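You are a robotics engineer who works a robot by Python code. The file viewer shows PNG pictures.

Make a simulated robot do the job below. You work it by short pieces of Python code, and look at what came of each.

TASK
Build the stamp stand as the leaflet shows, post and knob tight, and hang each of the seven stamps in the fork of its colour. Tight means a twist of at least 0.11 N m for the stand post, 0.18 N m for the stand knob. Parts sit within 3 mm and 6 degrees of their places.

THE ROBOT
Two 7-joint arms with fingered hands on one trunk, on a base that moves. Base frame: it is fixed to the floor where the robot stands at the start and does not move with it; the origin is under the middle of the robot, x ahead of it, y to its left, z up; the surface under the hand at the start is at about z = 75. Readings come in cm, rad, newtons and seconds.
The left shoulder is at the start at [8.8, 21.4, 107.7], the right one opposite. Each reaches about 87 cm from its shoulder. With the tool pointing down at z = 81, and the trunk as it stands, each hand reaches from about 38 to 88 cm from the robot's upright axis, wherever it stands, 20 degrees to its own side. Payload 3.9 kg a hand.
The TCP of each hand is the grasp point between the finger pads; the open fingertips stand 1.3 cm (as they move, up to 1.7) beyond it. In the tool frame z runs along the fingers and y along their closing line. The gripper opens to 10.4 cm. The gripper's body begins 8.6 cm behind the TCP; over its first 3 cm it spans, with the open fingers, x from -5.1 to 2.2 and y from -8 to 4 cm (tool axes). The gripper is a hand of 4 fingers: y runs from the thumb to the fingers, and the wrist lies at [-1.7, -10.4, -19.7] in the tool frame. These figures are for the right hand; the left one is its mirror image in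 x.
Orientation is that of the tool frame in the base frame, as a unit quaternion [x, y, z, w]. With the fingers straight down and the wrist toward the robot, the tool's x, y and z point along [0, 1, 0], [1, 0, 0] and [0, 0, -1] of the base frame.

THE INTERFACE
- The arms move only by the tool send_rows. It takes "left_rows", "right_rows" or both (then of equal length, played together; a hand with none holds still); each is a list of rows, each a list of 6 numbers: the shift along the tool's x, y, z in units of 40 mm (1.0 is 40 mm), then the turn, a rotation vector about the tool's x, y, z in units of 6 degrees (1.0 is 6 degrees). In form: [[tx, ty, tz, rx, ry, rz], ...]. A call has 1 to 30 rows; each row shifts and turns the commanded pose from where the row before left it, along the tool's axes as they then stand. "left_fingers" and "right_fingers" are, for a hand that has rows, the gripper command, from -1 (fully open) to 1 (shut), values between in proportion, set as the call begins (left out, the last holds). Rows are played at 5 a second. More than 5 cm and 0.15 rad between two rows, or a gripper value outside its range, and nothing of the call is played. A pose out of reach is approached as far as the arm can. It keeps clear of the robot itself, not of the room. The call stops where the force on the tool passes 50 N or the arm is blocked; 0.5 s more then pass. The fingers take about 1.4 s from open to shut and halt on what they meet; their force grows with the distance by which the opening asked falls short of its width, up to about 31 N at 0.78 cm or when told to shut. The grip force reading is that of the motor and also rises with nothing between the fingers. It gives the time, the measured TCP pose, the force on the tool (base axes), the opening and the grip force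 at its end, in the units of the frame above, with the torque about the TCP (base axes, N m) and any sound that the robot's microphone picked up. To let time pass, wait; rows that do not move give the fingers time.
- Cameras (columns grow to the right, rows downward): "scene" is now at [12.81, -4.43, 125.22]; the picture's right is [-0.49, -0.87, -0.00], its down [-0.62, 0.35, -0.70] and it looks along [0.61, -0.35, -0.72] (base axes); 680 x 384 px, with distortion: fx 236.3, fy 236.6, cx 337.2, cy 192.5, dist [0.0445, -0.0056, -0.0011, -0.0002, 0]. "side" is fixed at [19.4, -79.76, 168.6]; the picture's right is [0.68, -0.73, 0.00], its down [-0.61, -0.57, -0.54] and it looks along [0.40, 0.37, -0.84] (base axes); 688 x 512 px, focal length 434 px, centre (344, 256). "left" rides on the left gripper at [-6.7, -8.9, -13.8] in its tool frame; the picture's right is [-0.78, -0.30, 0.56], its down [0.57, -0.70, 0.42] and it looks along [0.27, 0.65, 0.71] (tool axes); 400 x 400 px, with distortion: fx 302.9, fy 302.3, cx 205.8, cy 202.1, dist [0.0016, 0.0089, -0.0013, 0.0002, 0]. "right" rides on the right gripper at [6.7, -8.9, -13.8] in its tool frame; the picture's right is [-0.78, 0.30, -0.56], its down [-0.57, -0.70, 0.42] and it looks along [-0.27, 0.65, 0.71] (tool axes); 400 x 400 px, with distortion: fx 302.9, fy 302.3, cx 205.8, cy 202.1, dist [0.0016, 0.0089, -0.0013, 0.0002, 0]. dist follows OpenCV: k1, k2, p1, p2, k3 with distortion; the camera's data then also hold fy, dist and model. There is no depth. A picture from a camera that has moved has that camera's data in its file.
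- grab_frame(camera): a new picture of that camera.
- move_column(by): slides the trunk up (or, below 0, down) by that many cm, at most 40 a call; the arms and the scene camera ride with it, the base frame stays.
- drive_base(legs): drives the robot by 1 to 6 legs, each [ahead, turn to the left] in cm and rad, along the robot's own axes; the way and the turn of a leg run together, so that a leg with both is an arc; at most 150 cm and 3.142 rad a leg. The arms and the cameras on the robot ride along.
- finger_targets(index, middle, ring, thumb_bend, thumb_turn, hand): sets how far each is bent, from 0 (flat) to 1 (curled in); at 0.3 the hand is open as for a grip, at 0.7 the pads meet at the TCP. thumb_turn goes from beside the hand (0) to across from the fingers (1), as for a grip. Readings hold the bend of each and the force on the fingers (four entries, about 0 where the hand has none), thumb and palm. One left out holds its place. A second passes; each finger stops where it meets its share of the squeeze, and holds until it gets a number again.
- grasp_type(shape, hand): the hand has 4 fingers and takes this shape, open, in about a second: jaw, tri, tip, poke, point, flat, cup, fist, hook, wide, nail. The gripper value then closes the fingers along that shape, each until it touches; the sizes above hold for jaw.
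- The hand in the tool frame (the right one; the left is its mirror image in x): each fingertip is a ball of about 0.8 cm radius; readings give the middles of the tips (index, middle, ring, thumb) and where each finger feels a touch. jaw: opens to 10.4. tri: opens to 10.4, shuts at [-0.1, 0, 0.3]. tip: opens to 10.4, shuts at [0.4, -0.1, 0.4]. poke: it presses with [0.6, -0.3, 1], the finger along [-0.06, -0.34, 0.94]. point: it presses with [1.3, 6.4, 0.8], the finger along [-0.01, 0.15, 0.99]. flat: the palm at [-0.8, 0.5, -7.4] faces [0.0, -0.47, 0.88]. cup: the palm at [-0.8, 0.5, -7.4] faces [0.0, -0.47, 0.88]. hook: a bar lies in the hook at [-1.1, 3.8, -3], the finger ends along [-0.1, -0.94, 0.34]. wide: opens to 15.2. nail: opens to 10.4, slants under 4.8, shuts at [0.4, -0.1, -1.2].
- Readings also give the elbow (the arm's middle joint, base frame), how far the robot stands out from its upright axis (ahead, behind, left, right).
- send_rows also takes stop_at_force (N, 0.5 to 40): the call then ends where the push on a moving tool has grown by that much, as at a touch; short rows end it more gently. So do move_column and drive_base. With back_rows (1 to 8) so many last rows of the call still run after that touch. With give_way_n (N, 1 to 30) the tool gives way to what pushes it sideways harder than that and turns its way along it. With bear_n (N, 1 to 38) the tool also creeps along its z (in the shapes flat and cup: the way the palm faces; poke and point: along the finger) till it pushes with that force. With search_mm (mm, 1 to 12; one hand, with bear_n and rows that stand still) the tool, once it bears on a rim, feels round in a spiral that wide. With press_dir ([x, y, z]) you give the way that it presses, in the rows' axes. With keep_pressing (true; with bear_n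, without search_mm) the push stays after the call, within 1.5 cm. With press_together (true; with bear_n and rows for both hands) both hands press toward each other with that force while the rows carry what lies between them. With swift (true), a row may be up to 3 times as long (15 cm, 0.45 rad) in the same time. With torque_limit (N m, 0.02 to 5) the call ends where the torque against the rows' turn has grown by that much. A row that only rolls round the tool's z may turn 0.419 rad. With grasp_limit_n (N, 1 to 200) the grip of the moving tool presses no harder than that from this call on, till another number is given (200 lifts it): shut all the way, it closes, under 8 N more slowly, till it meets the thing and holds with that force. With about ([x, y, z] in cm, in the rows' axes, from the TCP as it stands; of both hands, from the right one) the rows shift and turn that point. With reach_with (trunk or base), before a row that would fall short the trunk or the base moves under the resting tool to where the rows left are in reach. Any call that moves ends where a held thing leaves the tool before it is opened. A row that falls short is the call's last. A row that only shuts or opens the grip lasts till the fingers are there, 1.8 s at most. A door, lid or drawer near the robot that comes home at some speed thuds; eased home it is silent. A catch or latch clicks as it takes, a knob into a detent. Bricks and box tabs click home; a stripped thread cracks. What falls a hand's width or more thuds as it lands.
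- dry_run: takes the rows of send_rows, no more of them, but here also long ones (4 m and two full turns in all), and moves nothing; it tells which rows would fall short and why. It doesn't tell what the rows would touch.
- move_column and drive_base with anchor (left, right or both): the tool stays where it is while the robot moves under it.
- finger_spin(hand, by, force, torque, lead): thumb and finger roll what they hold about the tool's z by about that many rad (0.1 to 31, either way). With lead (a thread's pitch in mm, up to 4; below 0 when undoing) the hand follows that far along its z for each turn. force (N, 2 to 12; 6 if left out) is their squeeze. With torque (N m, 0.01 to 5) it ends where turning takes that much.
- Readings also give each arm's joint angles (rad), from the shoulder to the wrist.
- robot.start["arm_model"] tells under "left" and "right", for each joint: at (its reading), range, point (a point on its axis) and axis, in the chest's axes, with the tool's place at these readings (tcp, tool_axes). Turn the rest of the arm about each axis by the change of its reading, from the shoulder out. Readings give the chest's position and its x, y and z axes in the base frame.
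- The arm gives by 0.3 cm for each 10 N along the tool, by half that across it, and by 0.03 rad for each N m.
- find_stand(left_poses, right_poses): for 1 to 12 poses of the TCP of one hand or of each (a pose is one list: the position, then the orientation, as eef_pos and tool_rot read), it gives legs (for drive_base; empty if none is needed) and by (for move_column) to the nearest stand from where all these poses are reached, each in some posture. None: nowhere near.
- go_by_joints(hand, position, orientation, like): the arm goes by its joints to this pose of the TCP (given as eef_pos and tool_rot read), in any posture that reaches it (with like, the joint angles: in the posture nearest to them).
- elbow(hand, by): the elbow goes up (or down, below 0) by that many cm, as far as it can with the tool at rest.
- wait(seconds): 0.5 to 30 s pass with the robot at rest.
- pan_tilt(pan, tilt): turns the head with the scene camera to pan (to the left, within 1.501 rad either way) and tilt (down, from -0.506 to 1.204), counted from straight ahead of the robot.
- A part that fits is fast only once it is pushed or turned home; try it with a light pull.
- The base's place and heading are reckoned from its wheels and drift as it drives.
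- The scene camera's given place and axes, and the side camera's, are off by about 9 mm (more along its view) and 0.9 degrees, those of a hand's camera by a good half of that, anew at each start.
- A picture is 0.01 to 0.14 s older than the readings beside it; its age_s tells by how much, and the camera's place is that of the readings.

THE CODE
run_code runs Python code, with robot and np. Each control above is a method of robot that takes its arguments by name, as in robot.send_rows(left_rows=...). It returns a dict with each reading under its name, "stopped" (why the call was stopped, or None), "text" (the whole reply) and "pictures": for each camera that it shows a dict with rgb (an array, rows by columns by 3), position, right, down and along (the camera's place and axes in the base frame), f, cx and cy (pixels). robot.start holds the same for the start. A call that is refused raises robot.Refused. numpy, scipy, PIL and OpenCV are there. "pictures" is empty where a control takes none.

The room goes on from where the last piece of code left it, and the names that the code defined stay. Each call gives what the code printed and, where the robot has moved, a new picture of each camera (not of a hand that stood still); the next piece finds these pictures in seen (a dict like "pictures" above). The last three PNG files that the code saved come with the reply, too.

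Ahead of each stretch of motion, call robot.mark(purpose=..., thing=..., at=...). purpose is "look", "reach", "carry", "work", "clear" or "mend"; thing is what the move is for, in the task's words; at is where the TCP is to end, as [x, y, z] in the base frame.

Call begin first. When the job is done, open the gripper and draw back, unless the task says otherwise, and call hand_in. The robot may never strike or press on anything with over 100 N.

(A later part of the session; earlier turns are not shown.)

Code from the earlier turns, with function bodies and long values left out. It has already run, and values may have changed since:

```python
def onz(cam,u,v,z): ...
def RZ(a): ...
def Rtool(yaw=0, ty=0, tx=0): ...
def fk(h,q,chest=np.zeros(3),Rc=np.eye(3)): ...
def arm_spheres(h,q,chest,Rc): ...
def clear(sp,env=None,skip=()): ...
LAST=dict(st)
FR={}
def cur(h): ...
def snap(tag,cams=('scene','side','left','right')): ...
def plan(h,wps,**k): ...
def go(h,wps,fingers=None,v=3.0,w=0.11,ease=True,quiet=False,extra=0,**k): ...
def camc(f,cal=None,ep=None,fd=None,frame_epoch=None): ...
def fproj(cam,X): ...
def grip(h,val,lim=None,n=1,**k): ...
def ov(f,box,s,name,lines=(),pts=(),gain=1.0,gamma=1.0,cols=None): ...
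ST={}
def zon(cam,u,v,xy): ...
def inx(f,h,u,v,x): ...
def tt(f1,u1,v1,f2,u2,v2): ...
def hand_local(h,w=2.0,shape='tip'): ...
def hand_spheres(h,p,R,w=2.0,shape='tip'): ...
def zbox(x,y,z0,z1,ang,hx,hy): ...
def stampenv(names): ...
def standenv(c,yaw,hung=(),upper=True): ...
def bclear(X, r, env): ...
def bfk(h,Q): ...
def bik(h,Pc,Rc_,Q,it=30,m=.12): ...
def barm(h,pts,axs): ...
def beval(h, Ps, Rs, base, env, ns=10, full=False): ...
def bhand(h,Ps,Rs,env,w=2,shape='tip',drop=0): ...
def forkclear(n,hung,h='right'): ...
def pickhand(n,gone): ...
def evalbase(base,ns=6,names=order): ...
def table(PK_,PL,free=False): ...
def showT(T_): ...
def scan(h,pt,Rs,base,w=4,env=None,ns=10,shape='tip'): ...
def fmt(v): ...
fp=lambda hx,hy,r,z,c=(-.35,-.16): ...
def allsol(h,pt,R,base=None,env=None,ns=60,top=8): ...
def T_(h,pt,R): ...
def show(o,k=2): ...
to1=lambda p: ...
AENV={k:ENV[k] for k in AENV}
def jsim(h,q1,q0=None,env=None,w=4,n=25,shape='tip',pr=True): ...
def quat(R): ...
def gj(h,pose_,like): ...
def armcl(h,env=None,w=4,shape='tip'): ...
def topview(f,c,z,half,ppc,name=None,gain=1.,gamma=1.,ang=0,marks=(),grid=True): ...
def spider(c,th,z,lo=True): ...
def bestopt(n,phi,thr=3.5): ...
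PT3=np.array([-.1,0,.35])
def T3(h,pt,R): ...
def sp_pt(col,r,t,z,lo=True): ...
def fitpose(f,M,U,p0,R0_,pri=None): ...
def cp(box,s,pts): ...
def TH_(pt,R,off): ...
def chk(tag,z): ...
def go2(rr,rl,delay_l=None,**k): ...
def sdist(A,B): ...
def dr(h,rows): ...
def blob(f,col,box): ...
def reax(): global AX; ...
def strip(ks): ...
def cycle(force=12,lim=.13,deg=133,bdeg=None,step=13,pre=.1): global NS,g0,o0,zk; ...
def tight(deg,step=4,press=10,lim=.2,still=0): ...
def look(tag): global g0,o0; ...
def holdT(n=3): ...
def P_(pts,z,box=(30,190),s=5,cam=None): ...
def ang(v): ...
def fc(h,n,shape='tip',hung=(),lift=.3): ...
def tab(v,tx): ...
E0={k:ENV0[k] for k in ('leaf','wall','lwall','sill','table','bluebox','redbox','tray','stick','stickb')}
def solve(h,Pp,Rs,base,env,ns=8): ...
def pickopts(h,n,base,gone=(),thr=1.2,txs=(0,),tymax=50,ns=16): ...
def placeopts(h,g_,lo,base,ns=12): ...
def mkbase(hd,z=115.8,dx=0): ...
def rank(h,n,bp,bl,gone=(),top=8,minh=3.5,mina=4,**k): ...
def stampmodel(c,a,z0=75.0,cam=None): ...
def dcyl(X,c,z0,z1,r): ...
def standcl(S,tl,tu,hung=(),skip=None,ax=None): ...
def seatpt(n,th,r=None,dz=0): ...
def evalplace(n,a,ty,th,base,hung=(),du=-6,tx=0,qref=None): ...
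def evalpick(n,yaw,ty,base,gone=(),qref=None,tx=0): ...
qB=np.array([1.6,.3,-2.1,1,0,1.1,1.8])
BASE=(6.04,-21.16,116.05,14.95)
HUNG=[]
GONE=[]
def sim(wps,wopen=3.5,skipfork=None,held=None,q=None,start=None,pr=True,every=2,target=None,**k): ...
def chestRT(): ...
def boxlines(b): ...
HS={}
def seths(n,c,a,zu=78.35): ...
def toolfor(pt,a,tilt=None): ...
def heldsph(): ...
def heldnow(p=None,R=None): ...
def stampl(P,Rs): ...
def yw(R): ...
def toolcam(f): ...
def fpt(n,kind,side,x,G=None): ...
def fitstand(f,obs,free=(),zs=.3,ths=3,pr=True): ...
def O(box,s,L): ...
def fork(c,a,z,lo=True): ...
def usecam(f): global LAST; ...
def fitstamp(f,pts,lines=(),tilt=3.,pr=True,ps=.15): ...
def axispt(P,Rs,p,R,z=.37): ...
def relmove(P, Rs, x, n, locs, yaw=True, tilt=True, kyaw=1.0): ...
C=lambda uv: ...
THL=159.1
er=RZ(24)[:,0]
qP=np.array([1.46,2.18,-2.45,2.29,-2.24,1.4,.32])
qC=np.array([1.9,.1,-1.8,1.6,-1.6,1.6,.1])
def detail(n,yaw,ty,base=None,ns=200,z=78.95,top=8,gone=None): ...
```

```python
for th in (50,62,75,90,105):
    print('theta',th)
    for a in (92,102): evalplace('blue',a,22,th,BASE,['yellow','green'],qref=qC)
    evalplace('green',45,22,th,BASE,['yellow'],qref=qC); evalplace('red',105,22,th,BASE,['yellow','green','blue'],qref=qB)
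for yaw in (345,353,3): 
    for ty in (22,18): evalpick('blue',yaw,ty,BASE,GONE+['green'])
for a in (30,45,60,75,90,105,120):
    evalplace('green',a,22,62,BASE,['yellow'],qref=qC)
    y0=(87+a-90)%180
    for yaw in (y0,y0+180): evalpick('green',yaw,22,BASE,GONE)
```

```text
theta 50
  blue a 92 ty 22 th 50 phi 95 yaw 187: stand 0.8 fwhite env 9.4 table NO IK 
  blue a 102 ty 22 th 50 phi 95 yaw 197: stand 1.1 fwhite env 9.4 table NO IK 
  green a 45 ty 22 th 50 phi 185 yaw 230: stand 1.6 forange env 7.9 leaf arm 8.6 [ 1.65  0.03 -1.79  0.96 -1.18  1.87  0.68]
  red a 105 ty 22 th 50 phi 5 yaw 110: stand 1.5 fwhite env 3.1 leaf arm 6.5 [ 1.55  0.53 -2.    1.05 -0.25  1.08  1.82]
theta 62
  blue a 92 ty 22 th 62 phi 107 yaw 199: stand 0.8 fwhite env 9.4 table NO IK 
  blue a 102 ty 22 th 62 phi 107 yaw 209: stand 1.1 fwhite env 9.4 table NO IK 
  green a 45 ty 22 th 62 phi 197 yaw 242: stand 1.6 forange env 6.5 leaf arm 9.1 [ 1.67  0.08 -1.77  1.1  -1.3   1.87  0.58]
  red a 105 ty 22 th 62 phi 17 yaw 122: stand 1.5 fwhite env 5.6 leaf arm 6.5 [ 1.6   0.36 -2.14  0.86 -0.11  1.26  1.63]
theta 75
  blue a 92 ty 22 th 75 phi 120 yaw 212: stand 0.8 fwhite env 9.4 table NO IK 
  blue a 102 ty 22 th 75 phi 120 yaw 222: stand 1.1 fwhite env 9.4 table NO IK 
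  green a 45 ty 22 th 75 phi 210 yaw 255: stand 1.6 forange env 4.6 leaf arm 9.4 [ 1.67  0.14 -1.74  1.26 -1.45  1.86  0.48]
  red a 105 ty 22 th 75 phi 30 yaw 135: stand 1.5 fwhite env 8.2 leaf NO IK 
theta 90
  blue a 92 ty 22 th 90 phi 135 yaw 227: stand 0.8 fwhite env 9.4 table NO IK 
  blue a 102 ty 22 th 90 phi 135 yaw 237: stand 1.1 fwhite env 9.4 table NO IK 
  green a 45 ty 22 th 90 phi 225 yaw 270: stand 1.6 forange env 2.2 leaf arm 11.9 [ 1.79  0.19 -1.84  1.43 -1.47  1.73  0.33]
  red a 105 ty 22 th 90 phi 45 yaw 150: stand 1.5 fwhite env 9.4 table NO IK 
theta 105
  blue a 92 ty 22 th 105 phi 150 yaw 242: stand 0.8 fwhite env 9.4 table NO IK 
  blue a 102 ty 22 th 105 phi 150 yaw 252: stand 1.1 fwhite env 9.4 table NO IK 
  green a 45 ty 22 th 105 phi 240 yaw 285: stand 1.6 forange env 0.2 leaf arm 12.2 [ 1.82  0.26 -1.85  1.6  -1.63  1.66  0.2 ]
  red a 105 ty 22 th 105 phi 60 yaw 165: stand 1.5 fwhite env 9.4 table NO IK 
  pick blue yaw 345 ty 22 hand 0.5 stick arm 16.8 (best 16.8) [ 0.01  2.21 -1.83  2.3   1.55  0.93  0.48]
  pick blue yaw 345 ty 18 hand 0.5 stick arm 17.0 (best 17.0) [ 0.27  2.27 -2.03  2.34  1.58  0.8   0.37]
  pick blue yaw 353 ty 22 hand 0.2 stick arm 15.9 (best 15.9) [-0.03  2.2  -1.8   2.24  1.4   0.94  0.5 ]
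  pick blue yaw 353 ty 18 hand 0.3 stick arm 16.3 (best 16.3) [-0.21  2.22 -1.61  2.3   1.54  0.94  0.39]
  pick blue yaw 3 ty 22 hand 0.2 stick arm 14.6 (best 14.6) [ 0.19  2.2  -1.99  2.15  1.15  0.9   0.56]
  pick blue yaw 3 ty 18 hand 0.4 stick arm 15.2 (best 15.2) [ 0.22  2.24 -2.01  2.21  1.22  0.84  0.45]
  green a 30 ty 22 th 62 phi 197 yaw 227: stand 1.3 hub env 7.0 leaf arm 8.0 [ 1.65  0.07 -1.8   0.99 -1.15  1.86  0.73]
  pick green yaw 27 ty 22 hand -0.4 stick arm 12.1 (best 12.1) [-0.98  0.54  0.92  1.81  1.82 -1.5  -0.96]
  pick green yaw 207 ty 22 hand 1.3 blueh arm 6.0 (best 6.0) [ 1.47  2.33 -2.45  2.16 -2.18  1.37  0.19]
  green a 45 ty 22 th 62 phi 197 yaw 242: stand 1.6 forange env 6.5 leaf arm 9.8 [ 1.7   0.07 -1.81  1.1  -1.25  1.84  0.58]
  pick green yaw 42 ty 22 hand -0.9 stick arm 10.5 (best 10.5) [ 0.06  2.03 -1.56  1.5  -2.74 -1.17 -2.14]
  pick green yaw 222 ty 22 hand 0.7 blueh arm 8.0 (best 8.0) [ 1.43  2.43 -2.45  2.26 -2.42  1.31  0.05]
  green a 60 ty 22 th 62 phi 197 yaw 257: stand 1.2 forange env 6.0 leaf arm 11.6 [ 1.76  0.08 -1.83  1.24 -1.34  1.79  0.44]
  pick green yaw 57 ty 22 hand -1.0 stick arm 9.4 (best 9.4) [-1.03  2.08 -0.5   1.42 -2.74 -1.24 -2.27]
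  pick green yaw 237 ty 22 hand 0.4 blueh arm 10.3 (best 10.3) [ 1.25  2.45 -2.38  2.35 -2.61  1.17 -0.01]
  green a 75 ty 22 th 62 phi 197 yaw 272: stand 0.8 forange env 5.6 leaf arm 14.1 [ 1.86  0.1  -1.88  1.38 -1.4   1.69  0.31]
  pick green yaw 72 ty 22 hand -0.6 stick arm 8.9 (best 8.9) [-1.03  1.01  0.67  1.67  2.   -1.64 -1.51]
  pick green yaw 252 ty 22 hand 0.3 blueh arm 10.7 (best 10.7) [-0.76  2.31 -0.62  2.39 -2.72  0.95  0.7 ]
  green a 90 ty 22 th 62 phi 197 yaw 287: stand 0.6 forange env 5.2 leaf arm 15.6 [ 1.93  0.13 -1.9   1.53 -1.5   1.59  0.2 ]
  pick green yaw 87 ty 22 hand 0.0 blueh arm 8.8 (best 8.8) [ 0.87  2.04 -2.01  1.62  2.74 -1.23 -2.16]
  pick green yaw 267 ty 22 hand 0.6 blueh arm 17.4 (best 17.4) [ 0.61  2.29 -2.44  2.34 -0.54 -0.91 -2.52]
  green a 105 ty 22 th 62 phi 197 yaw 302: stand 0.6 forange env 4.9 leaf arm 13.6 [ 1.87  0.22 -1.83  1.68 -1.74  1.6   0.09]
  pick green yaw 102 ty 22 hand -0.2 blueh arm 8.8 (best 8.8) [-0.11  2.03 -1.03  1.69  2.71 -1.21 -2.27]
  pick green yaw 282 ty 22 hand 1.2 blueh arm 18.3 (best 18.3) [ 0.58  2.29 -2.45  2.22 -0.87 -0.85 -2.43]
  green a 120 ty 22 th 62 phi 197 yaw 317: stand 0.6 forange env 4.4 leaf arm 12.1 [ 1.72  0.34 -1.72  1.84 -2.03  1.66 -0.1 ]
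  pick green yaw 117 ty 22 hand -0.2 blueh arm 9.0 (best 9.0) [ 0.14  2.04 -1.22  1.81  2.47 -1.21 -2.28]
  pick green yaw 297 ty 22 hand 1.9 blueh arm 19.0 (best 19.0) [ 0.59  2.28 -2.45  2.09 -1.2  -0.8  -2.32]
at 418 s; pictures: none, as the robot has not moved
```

```python
for tx in (-8,0,8):
    for ty in (22,28):
        print(tx,ty); evalpick('blue',211,ty,BASE,GONE,qref=qP,tx=tx); evalplace('blue',130,ty,THL,BASE,HUNG,qref=qC,tx=tx)
Bl=ST['blue'][0]
p,R=cur('right')
w=[(p+[0,0,1.0]+er*.25,R),(p+[0,0,2.6]+er*1.5,R),(np.array([59,0,93.]),Rtool(88,16)),(np.array([57,-3,101.]),Rtool(105,8)),(np.array([49,-13,104.5]),Rtool(135,5)),(np.array([40,-32,103.]),Rtool(175,8)),(np.array([33,-53,96.]),Rtool(205,15)),(np.array([30.8,-64,87.5]),Rtool(212,20)),T3('right',[Bl[0],Bl[1],82.2],Rtool(211,22))]
o=sim(w,wopen=3.0,target='blue',v=3,every=1)
```

```text
-8 22
  pick blue yaw 211 ty 22 NO IK hand 1.5 greenh
  blue a 130 ty 22 th 159 phi 204 yaw 334: stand 1.3 hub env 3.4 leaf arm 9.9 [ 2.14  0.17 -2.01  1.92 -1.9   1.32 -0.02]
-8 28
  pick blue yaw 211 ty 28 NO IK hand 1.6 greenh
  blue a 130 ty 28 th 159 phi 204 yaw 334: stand 1.4 hub env 3.1 leaf arm 8.8 [ 1.84  0.31 -1.86  1.99 -2.2   1.59 -0.03]
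0 22
  pick blue yaw 211 ty 22 hand 1.2 greenh arm 2.9 (best 5.2) [ 1.46  2.16 -2.44  2.25 -2.16  1.4   0.37]
  blue a 130 ty 22 th 159 phi 204 yaw 334: stand 1.2 hub env 2.9 leaf arm 11.5 [ 1.86  0.43 -1.84  2.   -2.11  1.42 -0.21]
0 28
  pick blue yaw 211 ty 28 hand 1.4 greenh arm 2.8 (best 5.3) [ 1.43  2.05 -2.45  2.27 -2.21  1.42  0.56]
  blue a 130 ty 28 th 159 phi 204 yaw 334: stand 1.2 hub env 2.3 leaf arm 10.3 [ 2.05  0.32 -1.99  2.04 -2.1   1.26  0.05]
8 22
  pick blue yaw 211 ty 22 hand 1.0 greenh arm 6.2 (best 6.4) [ 1.4   2.34 -2.39  2.33 -2.28  1.29  0.28]
  blue a 130 ty 22 th 159 phi 204 yaw 334: stand 1.1 hub env 1.9 leaf arm 13.4 [ 1.95  0.5  -1.92  2.03 -2.04  1.17 -0.23]
8 28
  pick blue yaw 211 ty 28 hand 1.1 greenh arm 6.1 (best 6.1) [ 1.41  2.25 -2.45  2.36 -2.38  1.34  0.48]
  blue a 130 ty 28 th 159 phi 204 yaw 334: stand 1.1 hub env 1.4 leaf arm 12.1 [ 1.98  0.49 -1.96  2.09 -2.17  1.16 -0.06]
[55.2 -1.7 87. ] [ 1.58  0.7  -1.98  1.38 -0.29  0.61  2.22] e0.0 arm 4.9 leaf hand 3.6 leaf st 0.2 syellow 
[56.4 -1.2 88.6] [ 1.61  0.69 -1.98  1.33 -0.28  0.66  2.23] e0.0 arm 6.4 leaf hand 4.9 leaf st 1.4 syellow 
[58.3 -0.3 91.1] [ 1.65  0.66 -1.97  1.25 -0.28  0.73  2.19] e0.0 arm 8.8 leaf hand 7.1 leaf st 3.4 fblack 
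[59.  -0.  93.7] [ 1.7   0.66 -1.96  1.23 -0.3   0.79  2.16] e0.0 arm 10.9 leaf hand 9.0 leaf st 4.0 fblack 
[58.5 -0.7 96.7] [ 1.75  0.69 -1.94  1.26 -0.33  0.85  2.11] e0.0 arm 11.4 sill hand 10.7 leaf st 4.8 fblack 
[57.7 -2.  99.6] [ 1.8   0.75 -1.93  1.31 -0.36  0.91  2.06] e0.0 arm 12.7 sill hand 11.3 leaf st 6.6 knob 
[ 56.8  -3.3 101.3] [ 1.83  0.8  -1.91  1.37 -0.38  0.96  1.99] e0.0 arm 14.0 sill hand 10.2 leaf st 6.4 knob 
[ 55.4  -5.  102.4] [ 1.84  0.85 -1.89  1.42 -0.4   1.02  1.92] e0.0 arm 14.7 leaf hand 8.7 leaf st 6.4 knob 
[ 53.6  -7.  103.3] [ 1.85  0.91 -1.87  1.49 -0.42  1.07  1.86] e0.0 arm 14.6 leaf hand 7.0 leaf st 7.0 knob 
[ 51.7  -9.3 104. ] [ 1.86  0.97 -1.86  1.58 -0.44  1.12  1.79] e0.0 arm 14.3 leaf hand 5.3 leaf st 7.6 knob 
[ 49.9 -11.7 104.4] [ 1.86  1.04 -1.84  1.66 -0.47  1.17  1.72] e0.0 arm 14.1 leaf hand 4.0 leaf st 8.6 knob 
[ 48.4 -14.  104.5] [ 1.86  1.1  -1.84  1.72 -0.49  1.22  1.65] e0.0 arm 13.9 leaf hand 3.6 leaf st 10.1 knob 
[ 47.  -16.5 104.4] [ 1.86  1.15 -1.84  1.78 -0.52  1.28  1.59] e0.0 arm 13.7 leaf hand 4.4 leaf st 12.1 knob 
[ 45.6 -19.1 104.3] [ 1.86  1.21 -1.84  1.85 -0.55  1.34  1.52] e0.0 arm 13.5 leaf hand 5.2 leaf st 14.4 knob 
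[ 44.3 -21.9 104.1] [ 1.86  1.27 -1.84  1.91 -0.59  1.4   1.45] e0.0 arm 13.4 leaf hand 5.8 leaf st 16.6 knob 
[ 43.  -24.7 103.8] [ 1.86  1.34 -1.85  1.97 -0.63  1.46  1.38] e0.0 arm 13.2 leaf hand 6.5 leaf st 19.1 knob 
[ 41.8 -27.5 103.5] [ 1.85  1.4  -1.86  2.04 -0.67  1.53  1.31] e0.0 arm 13.0 leaf hand 7.1 leaf st 21.5 forange 
[ 40.7 -30.2 103.2] [ 1.85  1.47 -1.86  2.1  -0.73  1.59  1.23] e0.0 arm 12.9 leaf hand 7.6 leaf st 23.8 forange 
[ 39.6 -32.9 102.9] [ 1.85  1.54 -1.87  2.16 -0.78  1.65  1.16] e0.0 arm 12.8 leaf hand 8.2 leaf st 26.2 forange 
[ 38.6 -35.7 102.4] [ 1.84  1.62 -1.89  2.22 -0.85  1.7   1.11] e0.0 arm 12.7 leaf hand 8.6 leaf st 28.6 forange 
[ 37.6 -38.4 101.7] [ 1.84  1.71 -1.9   2.28 -0.93  1.75  1.04] e0.0 arm 12.5 leaf hand 9.0 leaf st 30.4 forange 
[ 36.6 -41.2 100.9] [ 1.82  1.8  -1.92  2.34 -1.02  1.8   0.97] e0.0 arm 12.2 leaf hand 9.2 leaf st 31.9 forange 
[ 35.6 -43.9  99.9] [ 1.8   1.89 -1.94  2.39 -1.12  1.85  0.88] e0.0 arm 11.6 leaf hand 9.4 leaf st 33.4 forange 
[ 34.8 -46.7  98.9] [ 1.78  2.   -1.95  2.44 -1.23  1.89  0.77] e0.0 arm 11.1 leaf hand 9.4 leaf st 34.5 forange 
[ 34.  -49.3  97.7] [ 1.75  2.1  -1.97  2.48 -1.36  1.93  0.65] e0.0 arm 10.7 leaf hand 9.4 leaf st 35.5 forange 
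[ 33.3 -51.9  96.5] [ 1.81  2.19 -2.09  2.48 -1.51  1.98  0.52] e0.6 arm 9.9 leaf hand 9.2 leaf st 36.2 forange 
[ 32.7 -54.4  95.3] [ 1.75  2.28 -2.09  2.48 -1.63  1.98  0.4 ] e1.0 arm 9.2 leaf hand 8.9 leaf st 37.3 forange 
[ 32.1 -57.   93.7] [ 1.75  2.38 -2.14  2.48 -1.78  1.98  0.28] e1.1 arm 8.8 leaf hand 8.5 leaf st 38.6 forange 
[ 31.5 -59.5  92. ] [ 1.79  2.52 -2.24  2.48 -1.96  1.98  0.14] e0.9 arm 8.7 leaf hand 8.0 leaf st 40.0 forange 
[ 31.1 -61.8  90. ] [ 1.63  2.54 -2.19  2.48 -2.04  1.85  0.09] e0.5 arm 8.6 leaf hand 7.7 leaf st 41.3 forange 
[ 30.8 -63.7  87.9] [ 1.54  2.53 -2.2   2.47 -2.12  1.73  0.08] e0.0 arm 8.5 leaf hand 7.1 leaf st 42.2 forange 
[ 30.7 -65.3  85.5] [ 1.54  2.48 -2.29  2.41 -2.17  1.65  0.12] e0.0 arm 7.2 leaf hand 5.6 greenh st 42.7 forange 
[ 30.7 -66.1  83.5] [ 1.55  2.42 -2.37  2.35 -2.2   1.59  0.17] e0.0 arm 6.0 leaf hand 3.5 greenh st 43.0 forange 
[ 30.7 -66.5  82.6] [ 1.57  2.38 -2.41  2.33 -2.21  1.56  0.2 ] e0.0 arm 5.4 leaf hand 2.5 greenh st 43.1 forange 
34 rows; max err 1.05 minq2 0.66 arm 4.9 leaf hand 2.5 greenh stand 0.2 syellow obj 99.0
at 418 s; pictures: none, as the robot has not moved
```

```python
w=[(p+[0,0,1.0]+er*.25,R),(p+[0,0,2.6]+er*1.5,R),(np.array([59,0,93.]),Rtool(90,16)),(np.array([57,-3,101.5]),Rtool(112,8)),(np.array([50,-14,105.5]),Rtool(140,5)),(np.array([42.5,-35,104.]),Rtool(175,6)),(np.array([37,-57,98.]),Rtool(202,12)),(np.array([32.2,-66,88.5]),Rtool(211,19)),T3('right',[Bl[0],Bl[1],82.4],Rtool(211,22))]
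o=sim(w,wopen=3.0,target='blue',v=3.6,w=.125,every=2)
rows=plan('right',w,v=3.6,w=.125); print(len(rows)); print(dr('right',rows[:30]))
```

```text
[55.3 -1.7 87.2] [ 1.58  0.7  -1.98  1.38 -0.29  0.61  2.22] e0.0 arm 5.0 leaf hand 3.7 leaf st 0.2 syellow 
[58.8 -0.1 92.1] [ 1.67  0.64 -1.96  1.21 -0.29  0.78  2.16] e0.0 arm 9.9 leaf hand 8.0 leaf st 3.7 fblack 
[58.3 -1.  97.9] [ 1.76  0.68 -1.92  1.22 -0.33  0.95  2.03] e0.0 arm 11.2 sill hand 11.7 leaf st 5.5 fblack 
[ 56.6  -3.6 102.1] [ 1.82  0.76 -1.88  1.3  -0.38  1.08  1.88] e0.0 arm 13.7 sill hand 10.4 leaf st 6.7 knob 
[ 52.9  -9.  104.7] [ 1.85  0.92 -1.84  1.48 -0.43  1.21  1.73] e0.0 arm 15.5 leaf hand 6.0 leaf st 8.2 knob 
[ 49.4 -15.3 105.5] [ 1.86  1.1  -1.83  1.67 -0.49  1.32  1.57] e0.0 arm 15.1 leaf hand 3.3 leaf st 11.6 knob 
[ 46.8 -21.8 105.2] [ 1.86  1.26 -1.83  1.83 -0.57  1.45  1.42] e0.0 arm 14.6 leaf hand 4.4 leaf st 16.7 knob 
[ 44.4 -28.7 104.7] [ 1.85  1.44 -1.85  1.97 -0.67  1.58  1.25] e0.0 arm 13.9 leaf hand 5.4 leaf st 22.1 forange 
[ 42.4 -35.5 103.9] [ 1.84  1.62 -1.86  2.09 -0.8   1.73  1.06] e0.0 arm 13.3 leaf hand 6.1 leaf st 27.6 forange 
[ 40.6 -42.5 102.8] [ 1.82  1.83 -1.89  2.18 -0.97  1.87  0.87] e0.0 arm 12.4 leaf hand 6.5 leaf st 33.6 forange 
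[ 39.1 -49.5 101. ] [ 1.73  2.04 -1.86  2.26 -1.2   1.98  0.61] e0.0 arm 11.1 leaf hand 6.4 leaf st 37.9 forange 
[ 37.4 -55.8  98.6] [ 1.45  2.24 -1.67  2.32 -1.42  1.95  0.29] e0.0 arm 9.9 leaf hand 6.2 leaf st 40.8 forange 
[ 35.1 -61.5  95. ] [ 1.36  2.41 -1.74  2.37 -1.67  1.83  0.09] e0.0 arm 9.1 leaf hand 6.5 leaf st 43.0 forange 
[ 32.6 -65.7  89.5] [ 1.25  2.46 -1.89  2.39 -1.91  1.61  0.05] e0.0 arm 7.6 leaf hand 6.7 leaf st 44.2 forange 
[ 31.  -66.5  84. ] [ 1.2   2.3  -2.06  2.35 -2.06  1.46  0.25] e0.0 arm 5.5 leaf hand 3.7 greenh st 43.4 forange 
[ 30.7 -66.5  82.8] [ 1.19  2.24 -2.1   2.34 -2.08  1.43  0.3 ] e0.0 arm 4.9 leaf hand 2.7 greenh st 43.1 forange 
30 rows; max err 0.01 minq2 0.64 arm 4.9 leaf hand 2.7 greenh stand 0.2 syellow obj 99.0 
30
every row is in reach
at 418 s; pictures: scene, side
```

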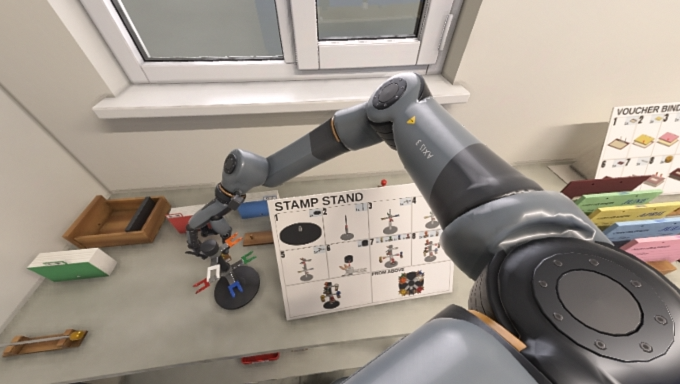

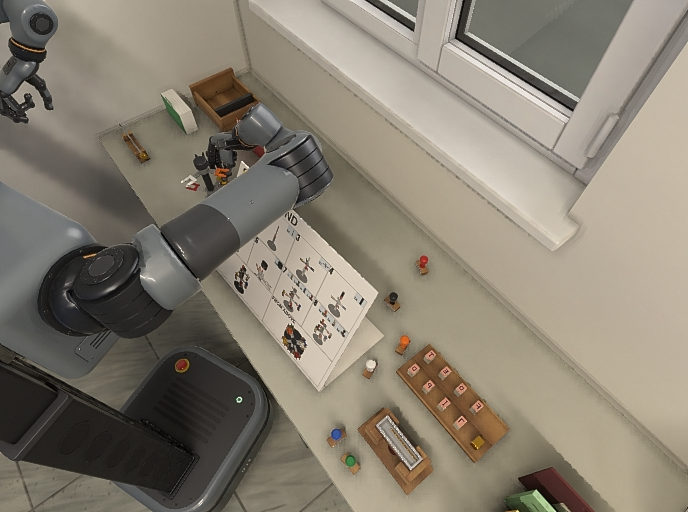

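```python
o2=sim([T3('right',[Bl[0],Bl[1],79.0],Rtool(211,22))],q=o[-1][2],start=o[-1][:2],wopen=3.0,target='blue',pr=False)
st=o2[-1][:2]; q_=o2[-1][2]; print(q_)
HSs=dict(HS); HS['p']=st[1].T@(np.r_[Bl[:2],78.35]-st[0]); HS['R']=st[1].T@RZ(-9)
ab=204-90
pre=toolfor(seatpt('blue',THL,8.7,.45),ab); print(pre[0],yw(pre[1]))
wb=[(st[0]+[0,0,3.5],st[1]),(np.array([33,-66,89.5]),Rtool(214,19)),(np.array([38,-55,99.]),Rtool(222,14)),(np.array([42,-35,104.]),Rtool(245,12)),(np.array([41,-18,100.]),Rtool(285,16)),(np.array([39.5,-9.5,91.]),Rtool(322,20)),pre]
ob=sim(wb,q=q_,start=st,wopen=1.2,target='blue',held=heldsph(),v=3.4,w=.125)
HS.update(HSs)
```

```text
2 rows; max err 0.00 minq2 2.09 arm 2.7 leaf hand 1.3 greenh stand 42.7 forange obj 99.0 
[ 1.18  2.09 -2.18  2.25 -2.1   1.35  0.41]
[42.16 -7.76 86.06] 334.0
[ 30.7 -66.5  80.5] [ 1.19  2.14 -2.16  2.28 -2.1   1.38  0.38] e0.0 arm 3.5 leaf hand 1.9 greenh st 42.8 forange obj 2.4 stickb
[ 31.4 -66.4  86.1] [ 1.22  2.38 -2.01  2.39 -2.04  1.51  0.15] e0.0 arm 6.7 leaf hand 4.7 stick st 43.7 forange obj 3.5 stick
[ 33.9 -65.2  91.6] [ 1.28  2.49 -1.83  2.43 -1.91  1.66 -0.05] e0.0 arm 9.2 leaf hand 6.8 leaf st 44.0 forange obj 5.5 stick
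[ 36.2 -60.3  96.1] [ 1.37  2.43 -1.68  2.47 -1.75  1.84 -0.05] e0.0 arm 10.6 leaf hand 6.7 leaf st 41.5 forange obj 5.2 leaf
[ 38.2 -54.5  99.2] [ 1.47  2.24 -1.59  2.48 -1.58  1.98  0.08] e0.0 arm 12.1 leaf hand 7.0 leaf st 38.5 forange obj 5.3 leaf
[ 39.9 -48.5 101.5] [ 0.6   2.03 -0.54  2.43 -1.34  1.98  0.19] e0.0 arm 13.8 leaf hand 7.3 leaf st 35.4 forange obj 5.5 leaf
[ 41.3 -41.9 103.2] [-0.21  2.44  0.34  2.31 -1.04  1.71  0.1 ] e0.0 arm 15.3 leaf hand 7.6 leaf st 32.3 knob obj 5.8 leaf
[ 42.  -35.5 104. ] [-0.56  2.54  0.78  2.19 -1.01  1.75  0.15] e0.0 arm 16.5 leaf hand 8.1 leaf st 27.4 forange obj 6.2 leaf
[ 41.8 -29.1 103.4] [-1.12  2.54  1.42  2.17 -1.24  1.91  0.2 ] e2.5 arm 18.3 leaf hand 8.4 leaf st 22.5 forange obj 6.7 leaf
[ 41.4 -22.9 101.9] [-1.12  2.54  1.63  2.25 -1.37  1.86  0.08] e15.8 arm 23.0 leaf hand 8.2 leaf st 17.7 fwhite obj 7.0 leaf
[ 41.  -17.8  99.9] [-1.12  2.54  1.99  2.3  -1.43  1.98  0.13] e28.0 arm 26.9 leaf hand 7.8 leaf st 12.7 fwhite obj 6.9 leaf
[ 40.3 -14.1  97.3] [-1.12  2.54  1.61  2.41 -1.6   1.67 -0.21] e17.4 arm 22.2 leaf hand 7.3 leaf st 8.9 fwhite obj 6.9 leaf
[ 39.7 -11.1  93.6] [-1.12  2.54  1.71  2.48 -1.7   1.68 -0.24] e23.7 arm 24.1 leaf hand 6.8 leaf st 5.9 fwhite obj 5.8 fwhite
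[40.2 -8.7 89.1] [-1.12  2.54  1.25  2.44 -2.    1.01 -0.51] e12.2 arm 14.0 leaf hand 5.2 leaf st 3.8 fwhite obj 2.9 fblue
[42.2 -7.8 86.1] [-1.12  2.54  1.15  2.4  -2.13  0.87 -0.57] e13.0 arm 11.1 leaf hand 3.0 leaf st 0.5 fblue obj 1.2 fblue
29 rows; max err 50.57 minq2 2.03 arm 3.5 leaf hand 1.9 greenh stand 0.5 fblue obj 1.2 fblue
at 418 s; pictures: none, as the robot has not moved
```

```python
HS['p']=st[1].T@(np.r_[Bl[:2],78.35]-st[0]); HS['R']=st[1].T@RZ(-9)
wb=[(st[0]+[0,0,3.5],st[1]),(np.array([33,-66,89.5]),Rtool(210,19)),(np.array([38,-56,97.5]),Rtool(204,12)),(np.array([42.5,-35,101.]),Rtool(200,4)),(np.array([42,-19,100.5]),Rtool(232,6)),(np.array([39.5,-11,96.]),Rtool(285,15)),(np.array([39.8,-8.8,89.5]),Rtool(324,21)),pre]
ob=sim(wb,q=q_,start=st,wopen=1.2,target='blue',held=heldsph(),v=3.4,w=.125)
HS.update(HSs)
```

```text
[ 30.7 -66.5  80.5] [ 1.19  2.14 -2.16  2.28 -2.1   1.38  0.38] e0.0 arm 3.5 leaf hand 2.0 greenh st 42.8 forange obj 2.4 greenb
[ 31.5 -66.4  86.2] [ 1.23  2.38 -2.01  2.38 -2.02  1.52  0.17] e0.0 arm 6.4 leaf hand 4.7 stick st 43.7 forange obj 3.5 stick
[ 34.1 -65.   91.7] [ 1.3   2.45 -1.84  2.37 -1.83  1.7   0.03] e0.0 arm 8.2 leaf hand 6.8 leaf st 44.1 forange obj 5.6 stick
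[ 36.7 -59.6  95.9] [ 1.41  2.33 -1.74  2.35 -1.61  1.88  0.14] e0.0 arm 8.6 leaf hand 6.0 leaf st 41.7 forange obj 4.6 leaf
[ 38.7 -53.7  98.2] [ 1.49  2.14 -1.7   2.31 -1.4   1.95  0.33] e0.0 arm 9.2 leaf hand 5.8 leaf st 38.6 forange obj 4.3 leaf
[ 40.6 -47.4  99.7] [ 1.54  1.92 -1.66  2.25 -1.22  1.94  0.52] e0.0 arm 9.9 leaf hand 5.4 leaf st 35.0 forange obj 4.0 leaf
[ 42.  -40.7 100.7] [ 1.58  1.68 -1.64  2.17 -1.07  1.89  0.69] e0.0 arm 10.6 leaf hand 5.2 leaf st 30.4 forange obj 3.9 leaf
[ 42.5 -33.9 101. ] [ 1.61  1.45 -1.61  2.09 -0.97  1.82  0.81] e0.0 arm 11.0 leaf hand 5.5 leaf st 25.5 forange obj 4.3 leaf
[ 42.3 -26.3 100.9] [ 1.66  1.12 -1.59  1.97 -0.97  1.84  0.81] e0.0 arm 11.7 leaf hand 6.5 leaf st 18.8 forange obj 5.2 leaf
[ 42.1 -19.9 100.6] [ 1.72  0.84 -1.57  1.83 -1.01  1.88  0.73] e0.0 arm 13.2 leaf hand 7.4 leaf st 14.3 knob obj 6.0 leaf
[ 41.6 -16.6 100. ] [ 1.76  0.69 -1.56  1.78 -1.09  1.92  0.61] e0.0 arm 15.3 leaf hand 8.1 leaf st 11.6 fwhite obj 6.5 leaf
[ 40.7 -14.2  99. ] [ 1.8   0.56 -1.56  1.78 -1.2   1.93  0.5 ] e0.0 arm 16.7 leaf hand 8.4 leaf st 9.3 fwhite obj 7.3 leaf
[ 39.9 -12.4  97.6] [ 1.83  0.47 -1.57  1.8  -1.32  1.92  0.38] e0.0 arm 17.8 leaf hand 8.5 leaf st 7.7 fwhite obj 6.4 fwhite
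[ 39.5 -11.   96. ] [ 1.86  0.41 -1.59  1.85 -1.45  1.89  0.26] e0.0 arm 18.5 leaf hand 8.4 leaf st 6.5 fwhite obj 5.5 fwhite
[ 39.5 -10.2  94.2] [ 1.88  0.39 -1.62  1.93 -1.6   1.82  0.14] e0.0 arm 18.8 leaf hand 7.7 leaf st 5.7 fwhite obj 5.1 fwhite
[39.6 -9.5 91.9] [ 1.89  0.39 -1.66  2.03 -1.77  1.72  0.05] e0.0 arm 18.6 leaf hand 6.9 leaf st 4.5 fwhite obj 4.7 fblue
[40.1 -8.6 88.7] [ 1.88  0.38 -1.75  2.09 -1.97  1.6  -0.04] e0.0 arm 17.3 leaf hand 5.1 leaf st 3.9 fblue obj 2.8 fblue
[42.2 -7.8 86.1] [ 1.86  0.4  -1.83  2.08 -2.11  1.48 -0.12] e0.0 arm 13.9 leaf hand 3.0 leaf st 0.5 fblue obj 1.2 fblue
35 rows; max err 0.00 minq2 0.38 arm 3.5 leaf hand 2.0 greenh stand 0.5 fblue obj 1.2 fblue
at 418 s; pictures: none, as the robot has not moved
```

```python
p,R=cur('right')
w=[(p+[0,0,1.0]+er*.25,R),(p+[0,0,2.6]+er*1.5,R),(np.array([59,0,93.]),Rtool(90,16)),(np.array([56.5,-3,101.5]),Rtool(112,8)),(np.array([48.5,-14,105.5]),Rtool(141,5)),(np.array([42.3,-35,103.5]),Rtool(175,6)),(np.array([37,-57,98.]),Rtool(202,12)),(np.array([32.2,-66,88.5]),Rtool(211,19)),T3('right',[Bl[0],Bl[1],82.6],Rtool(211,22))]
w1=[w[0],w[1],(np.array([58.2,-.4,90.8]),Rtool(85,19))]
robot.mark(purpose='clear',thing='yellow stamp',at=[float(v) for v in w1[-1][0]])
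r=go('right',w1,v=1.3)
snap('y7',('right',))
f=FR['righty7']; u=fproj(camc(f),seatpt('yellow',THL)[None])[0].astype(int)
ov(f,np.array([u[0]-45,u[1]-45,u[0]+45,u[1]+45]),10,'a.png',gamma=.7)
o=sim(w[2:],wopen=3.0,target='blue',v=3.5,w=.125,pr=False)
robot.mark(purpose='reach',thing='blue stamp',at=[float(v) for v in T3('right',[Bl[0],Bl[1],79.],Rtool(211,22))[0]])
r=go('right',w[2:],v=3.5,w=.125,fingers=.4)
snap('b0',('side','right'))
f=FR['rightb0']
ov(f,np.array([110,210,270,370]),6,'b.png',stampmodel(Bl,ST['blue'][1])+stampmodel(ST['green'][0],ST['green'][1]))
ov(FR['sideb0'],np.array([260,300,440,500]),5,'c.png')
```

```text
right t 419.3 pos [58.17 -0.5  90.82] z [-0.322, 0.032, -0.946] yaw 84.9 F [-0.2, 0.3, 0.5] T [0.04, 0.01, -0.02] w 2.56 gf 0.1 stop None
   tips [[0.97, 2.05, 0.31], [-1.12, 2.09, 0.4], [-2.97, -0.69, -5.48], [0.0, -2.11, 0.33]] ff [0.1, 0.0, 0.0, 0.0, 0.1, 0.0] q [1.644, 0.668, -1.969, 1.265, -0.283, 0.719, 2.192] chest [5.98, -21.15, 116.21]
29 rows; max err 0.02 minq2 0.64 arm 5.1 leaf hand 2.8 greenh stand 3.6 fblack obj 99.0 
right t 425.6 pos [ 30.82 -66.65  83.05] z [0.195, -0.318, -0.928] yaw -148.8 F [-1.1, -0.4, 0.0] T [0.02, 0.01, -0.02] w 2.89 gf 0.0 stop None
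   tips [[0.85, 2.27, 0.4], [-1.15, 2.28, 0.41], [-2.97, -0.69, -5.48], [0.0, -2.43, 0.34]] ff [0.0, 0.0, 0.0, 0.0, 0.1, 0.0] q [1.065, 2.239, -1.974, 2.344, -2.051, 1.403, 0.307] chest [5.98, -21.03, 116.11]
at 426 s; pictures: scene, right, side, a.png, b.png, c.png
```

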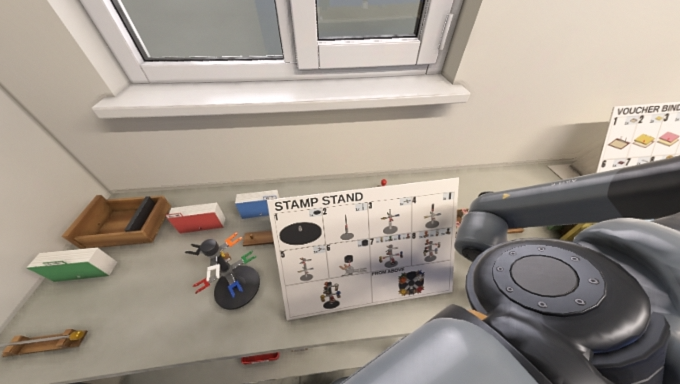

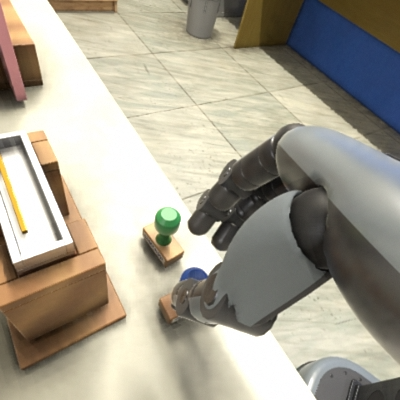

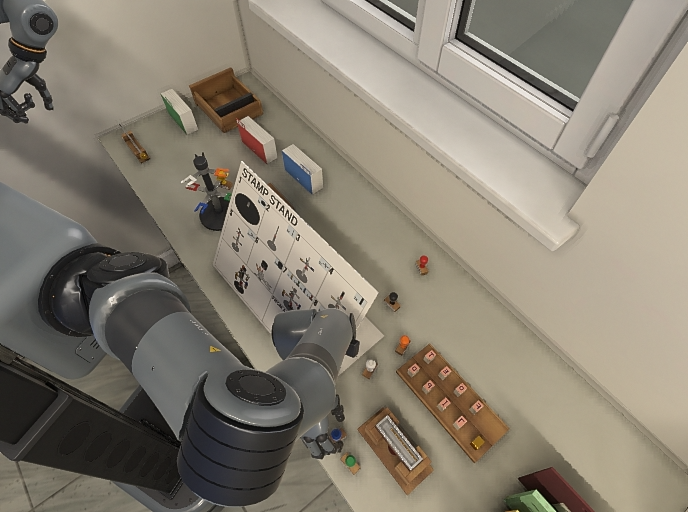

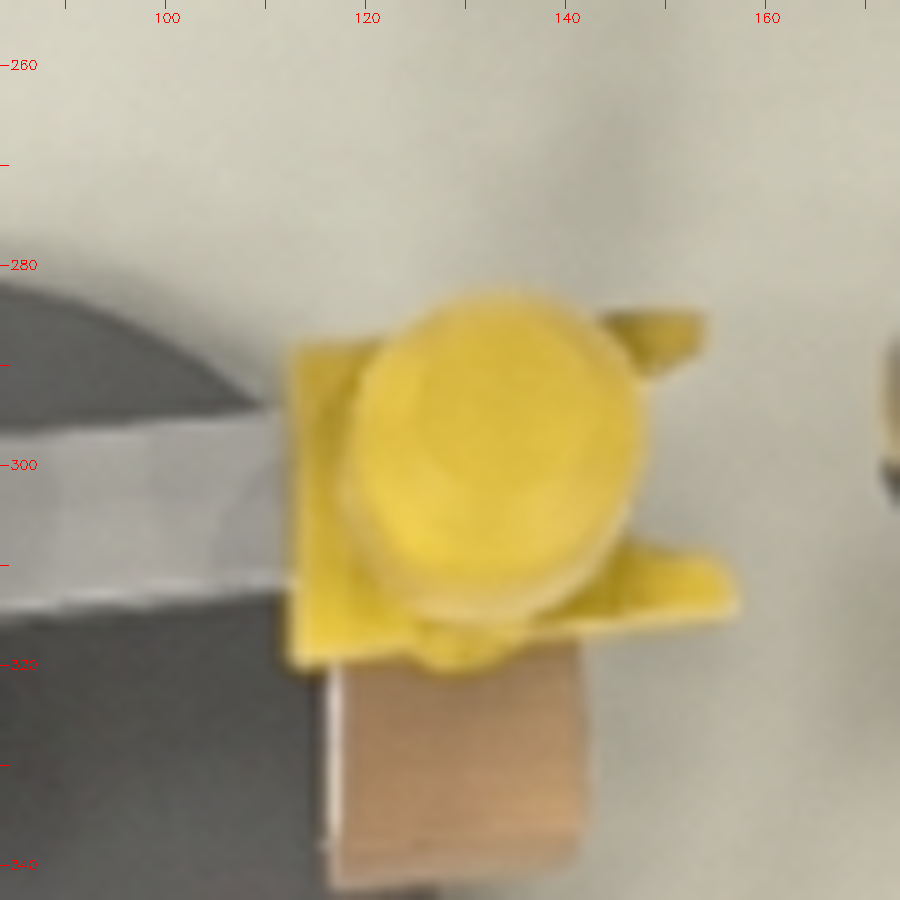

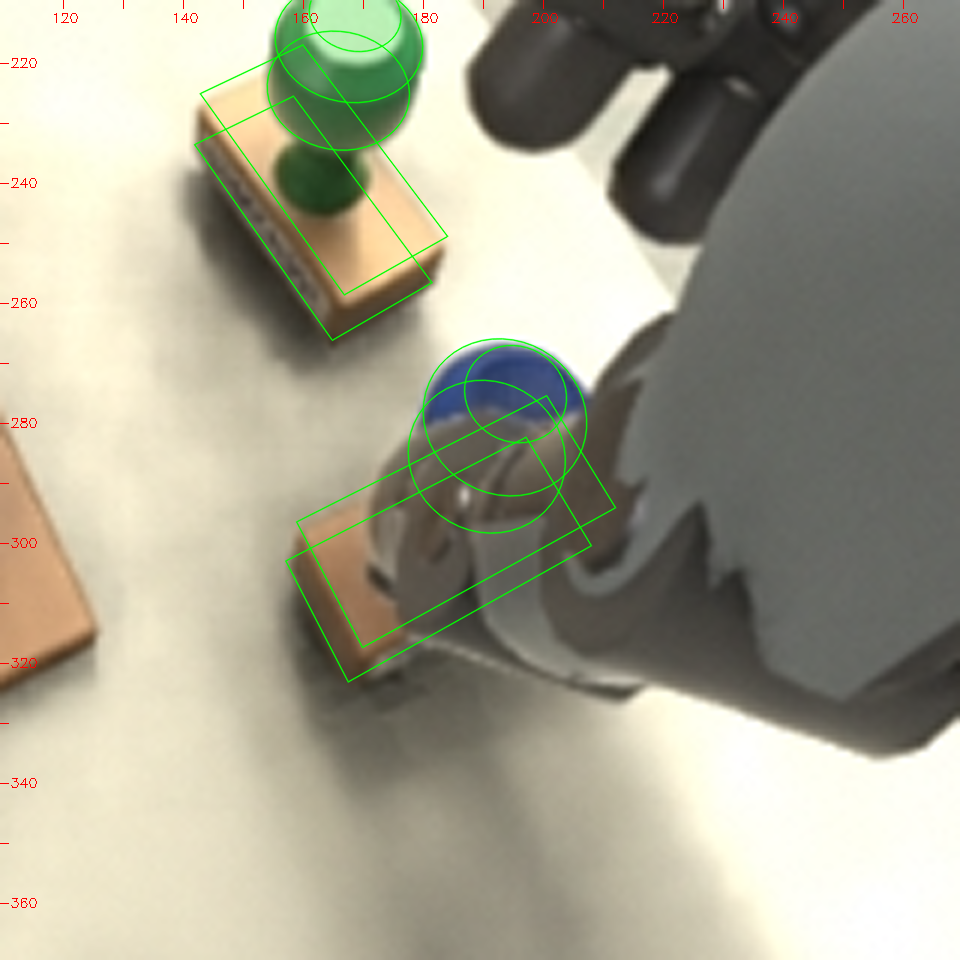

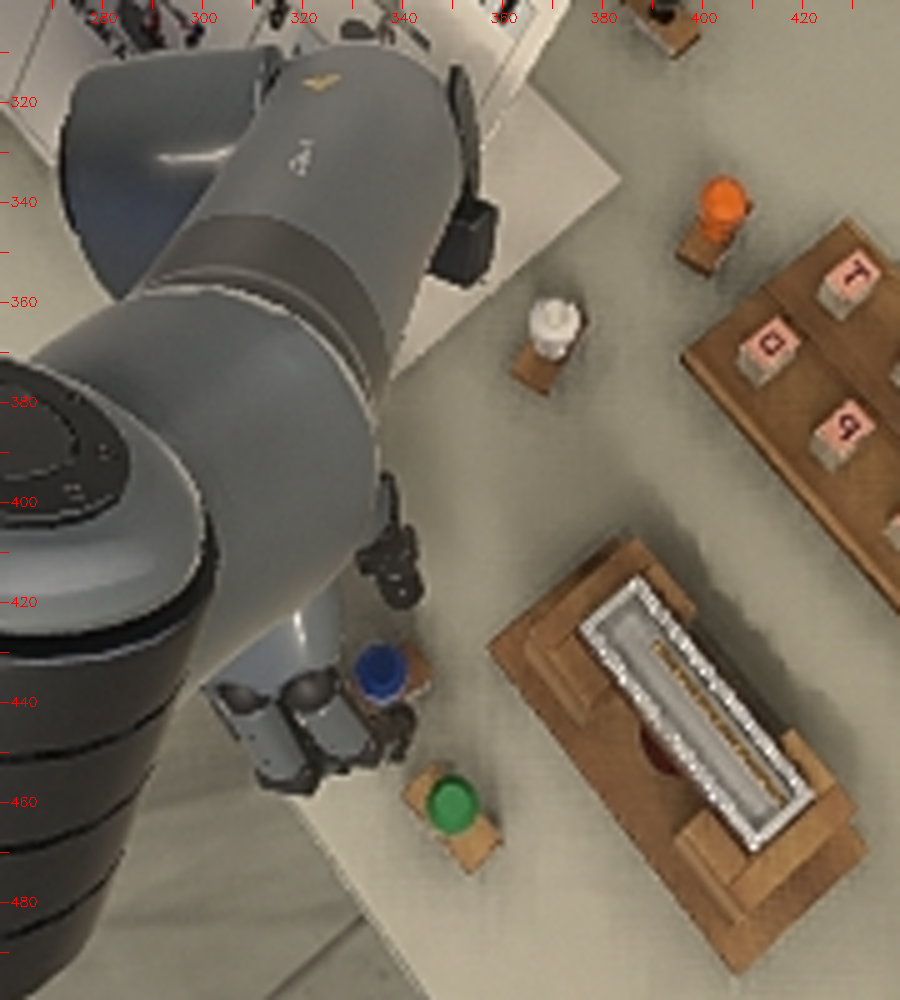

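```python
f=FR['rightb0']; c=camc(f)
m=fproj(c,np.array([[Bl[0],Bl[1],80.1]]))[0]
B1=onz(c,m[0]+.3,m[1]+1.0,80.1); print(B1,Bl, toolcam(f)[0],cur('right')[0])
def downto(f,H,yaw,ty,z=79.05,tx=0):
    # relative step, worked out in the picture's own frame
    pc,Rc=toolcam(f); p,R=cur('right'); t=T3('right',[H[0],H[1],z],Rtool(yaw,ty,tx))
    d=t[0]-pc; d[2]=t[0][2]-(p[2]+pc[2])/2
    return (p+d,t[1])
w2=[downto(f,B1,211,22)]
o=sim(w2,wopen=3.0,target='blue',v=1.2,pr=False)
r=go('right',w2,v=1.2,fingers=.38)
snap('b1',('side','right'))
f=FR['rightb1']; pc,Rc=toolcam(f)
ov(f,np.array([130,170,260,310]),7,'a.png',stampmodel(B1,ST['blue'][1])+stampmodel(ST['green'][0],ST['green'][1]),pts=[pc+Rc@np.array(t) for t in LAST['right_fingertips']])
print('pinch',pc+Rc@PT3)
```

```text
[ 30.73 -66.49  80.1 ] [ 30.7  -66.55  79.19] [ 30.89 -66.54  82.95] [ 30.82 -66.65  83.05]
5 rows; max err 0.02 minq2 2.08 arm 2.8 leaf hand 1.3 greenh stand 42.7 forange obj 99.0 
right t 427.1 pos [ 30.72 -66.64  79.46] z [0.195, -0.325, -0.925] yaw -149.0 F [-0.1, 0.1, -0.7] T [0.0, -0.02, 0.01] w 3.06 gf 0.0 stop None
   tips [[0.86, 2.43, 0.4], [-1.15, 2.28, 0.41], [-2.97, -0.69, -5.48], [0.03, -2.56, 0.32]] ff [0.1, 0.1, 0.0, 0.0, 0.0, 0.1] q [1.028, 2.075, -2.028, 2.264, -2.075, 1.337, 0.429] chest [5.99, -21.03, 116.11]
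pinch [ 30.74 -66.52  79.12]
at 427 s; pictures: scene, right, side, a.png
```

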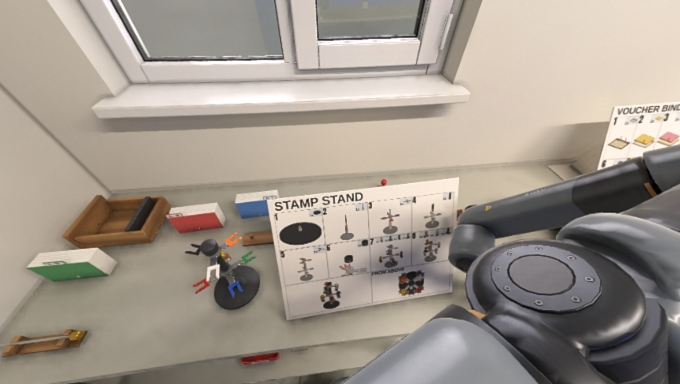

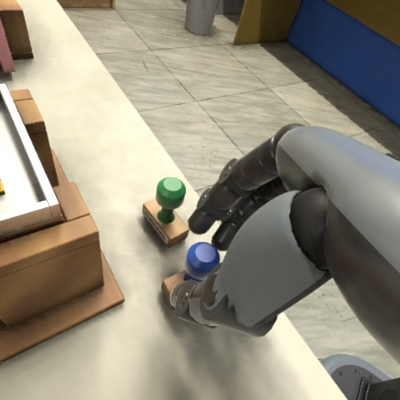

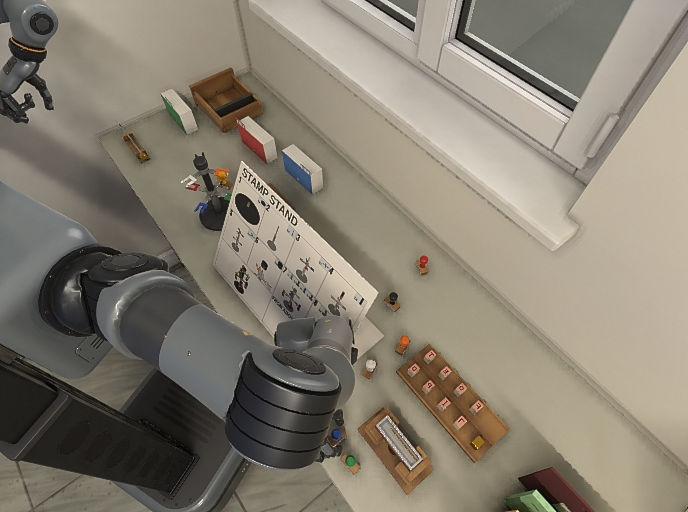

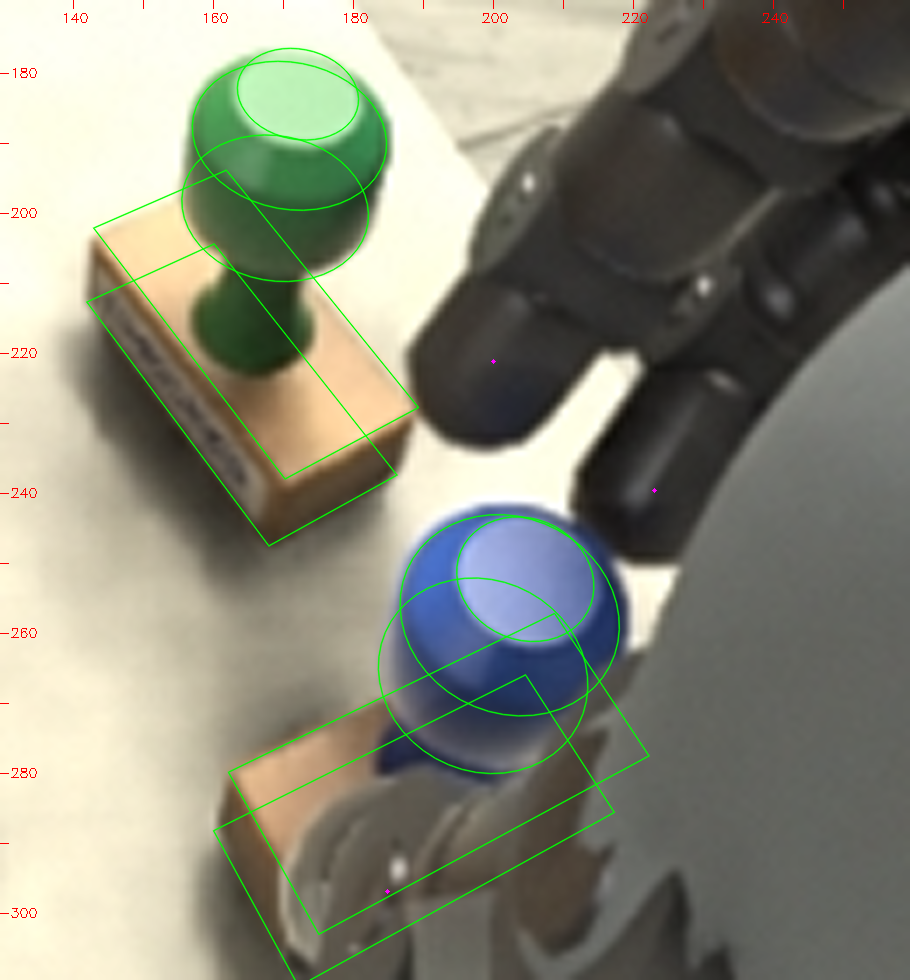

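```python
r=grip('right',1,7.5,n=6); print(LAST['right_touch'])
snap('b2',('right',))
f=FR['rightb2']; pc,Rc=toolcam(f)
HS['p']=Rc.T@(np.r_[B1[:2],78.35]-pc); HS['R']=Rc.T@RZ(-9); HS['n']='blue'; print(HS['p'],axispt(*heldnow(pc,Rc),pc,Rc))
ov(f,np.array([145,220,245,325]),9,'a.png',stampl(*heldnow(pc,Rc)))
```

```text
right t 429.4 pos [ 30.74 -66.62  79.47] z [0.195, -0.325, -0.925] yaw -149.0 F [0.1, -0.7, 0.0] T [-0.03, -0.03, -0.02] w 1.01 gf 7.2 stop None
   tips [[0.81, 1.03, 0.41], [-1.02, 1.27, 0.37], [-3.0, -0.59, -6.22], [-0.04, -1.69, 0.25]] ff [3.8, 2.8, 0.0, 0.0, 6.1, 0.1] q [1.028, 2.075, -2.026, 2.264, -2.075, 1.337, 0.428] chest [6.0, -21.03, 116.11]
[[0.46, 0.6, 0.29], [-0.77, 0.81, 0.31], None, [-0.17, -1.13, 0.25]]
[-0.42  0.02  1.06] [-0.14  0.02  0.37]
at 429 s; pictures: scene, right, side, a.png
```

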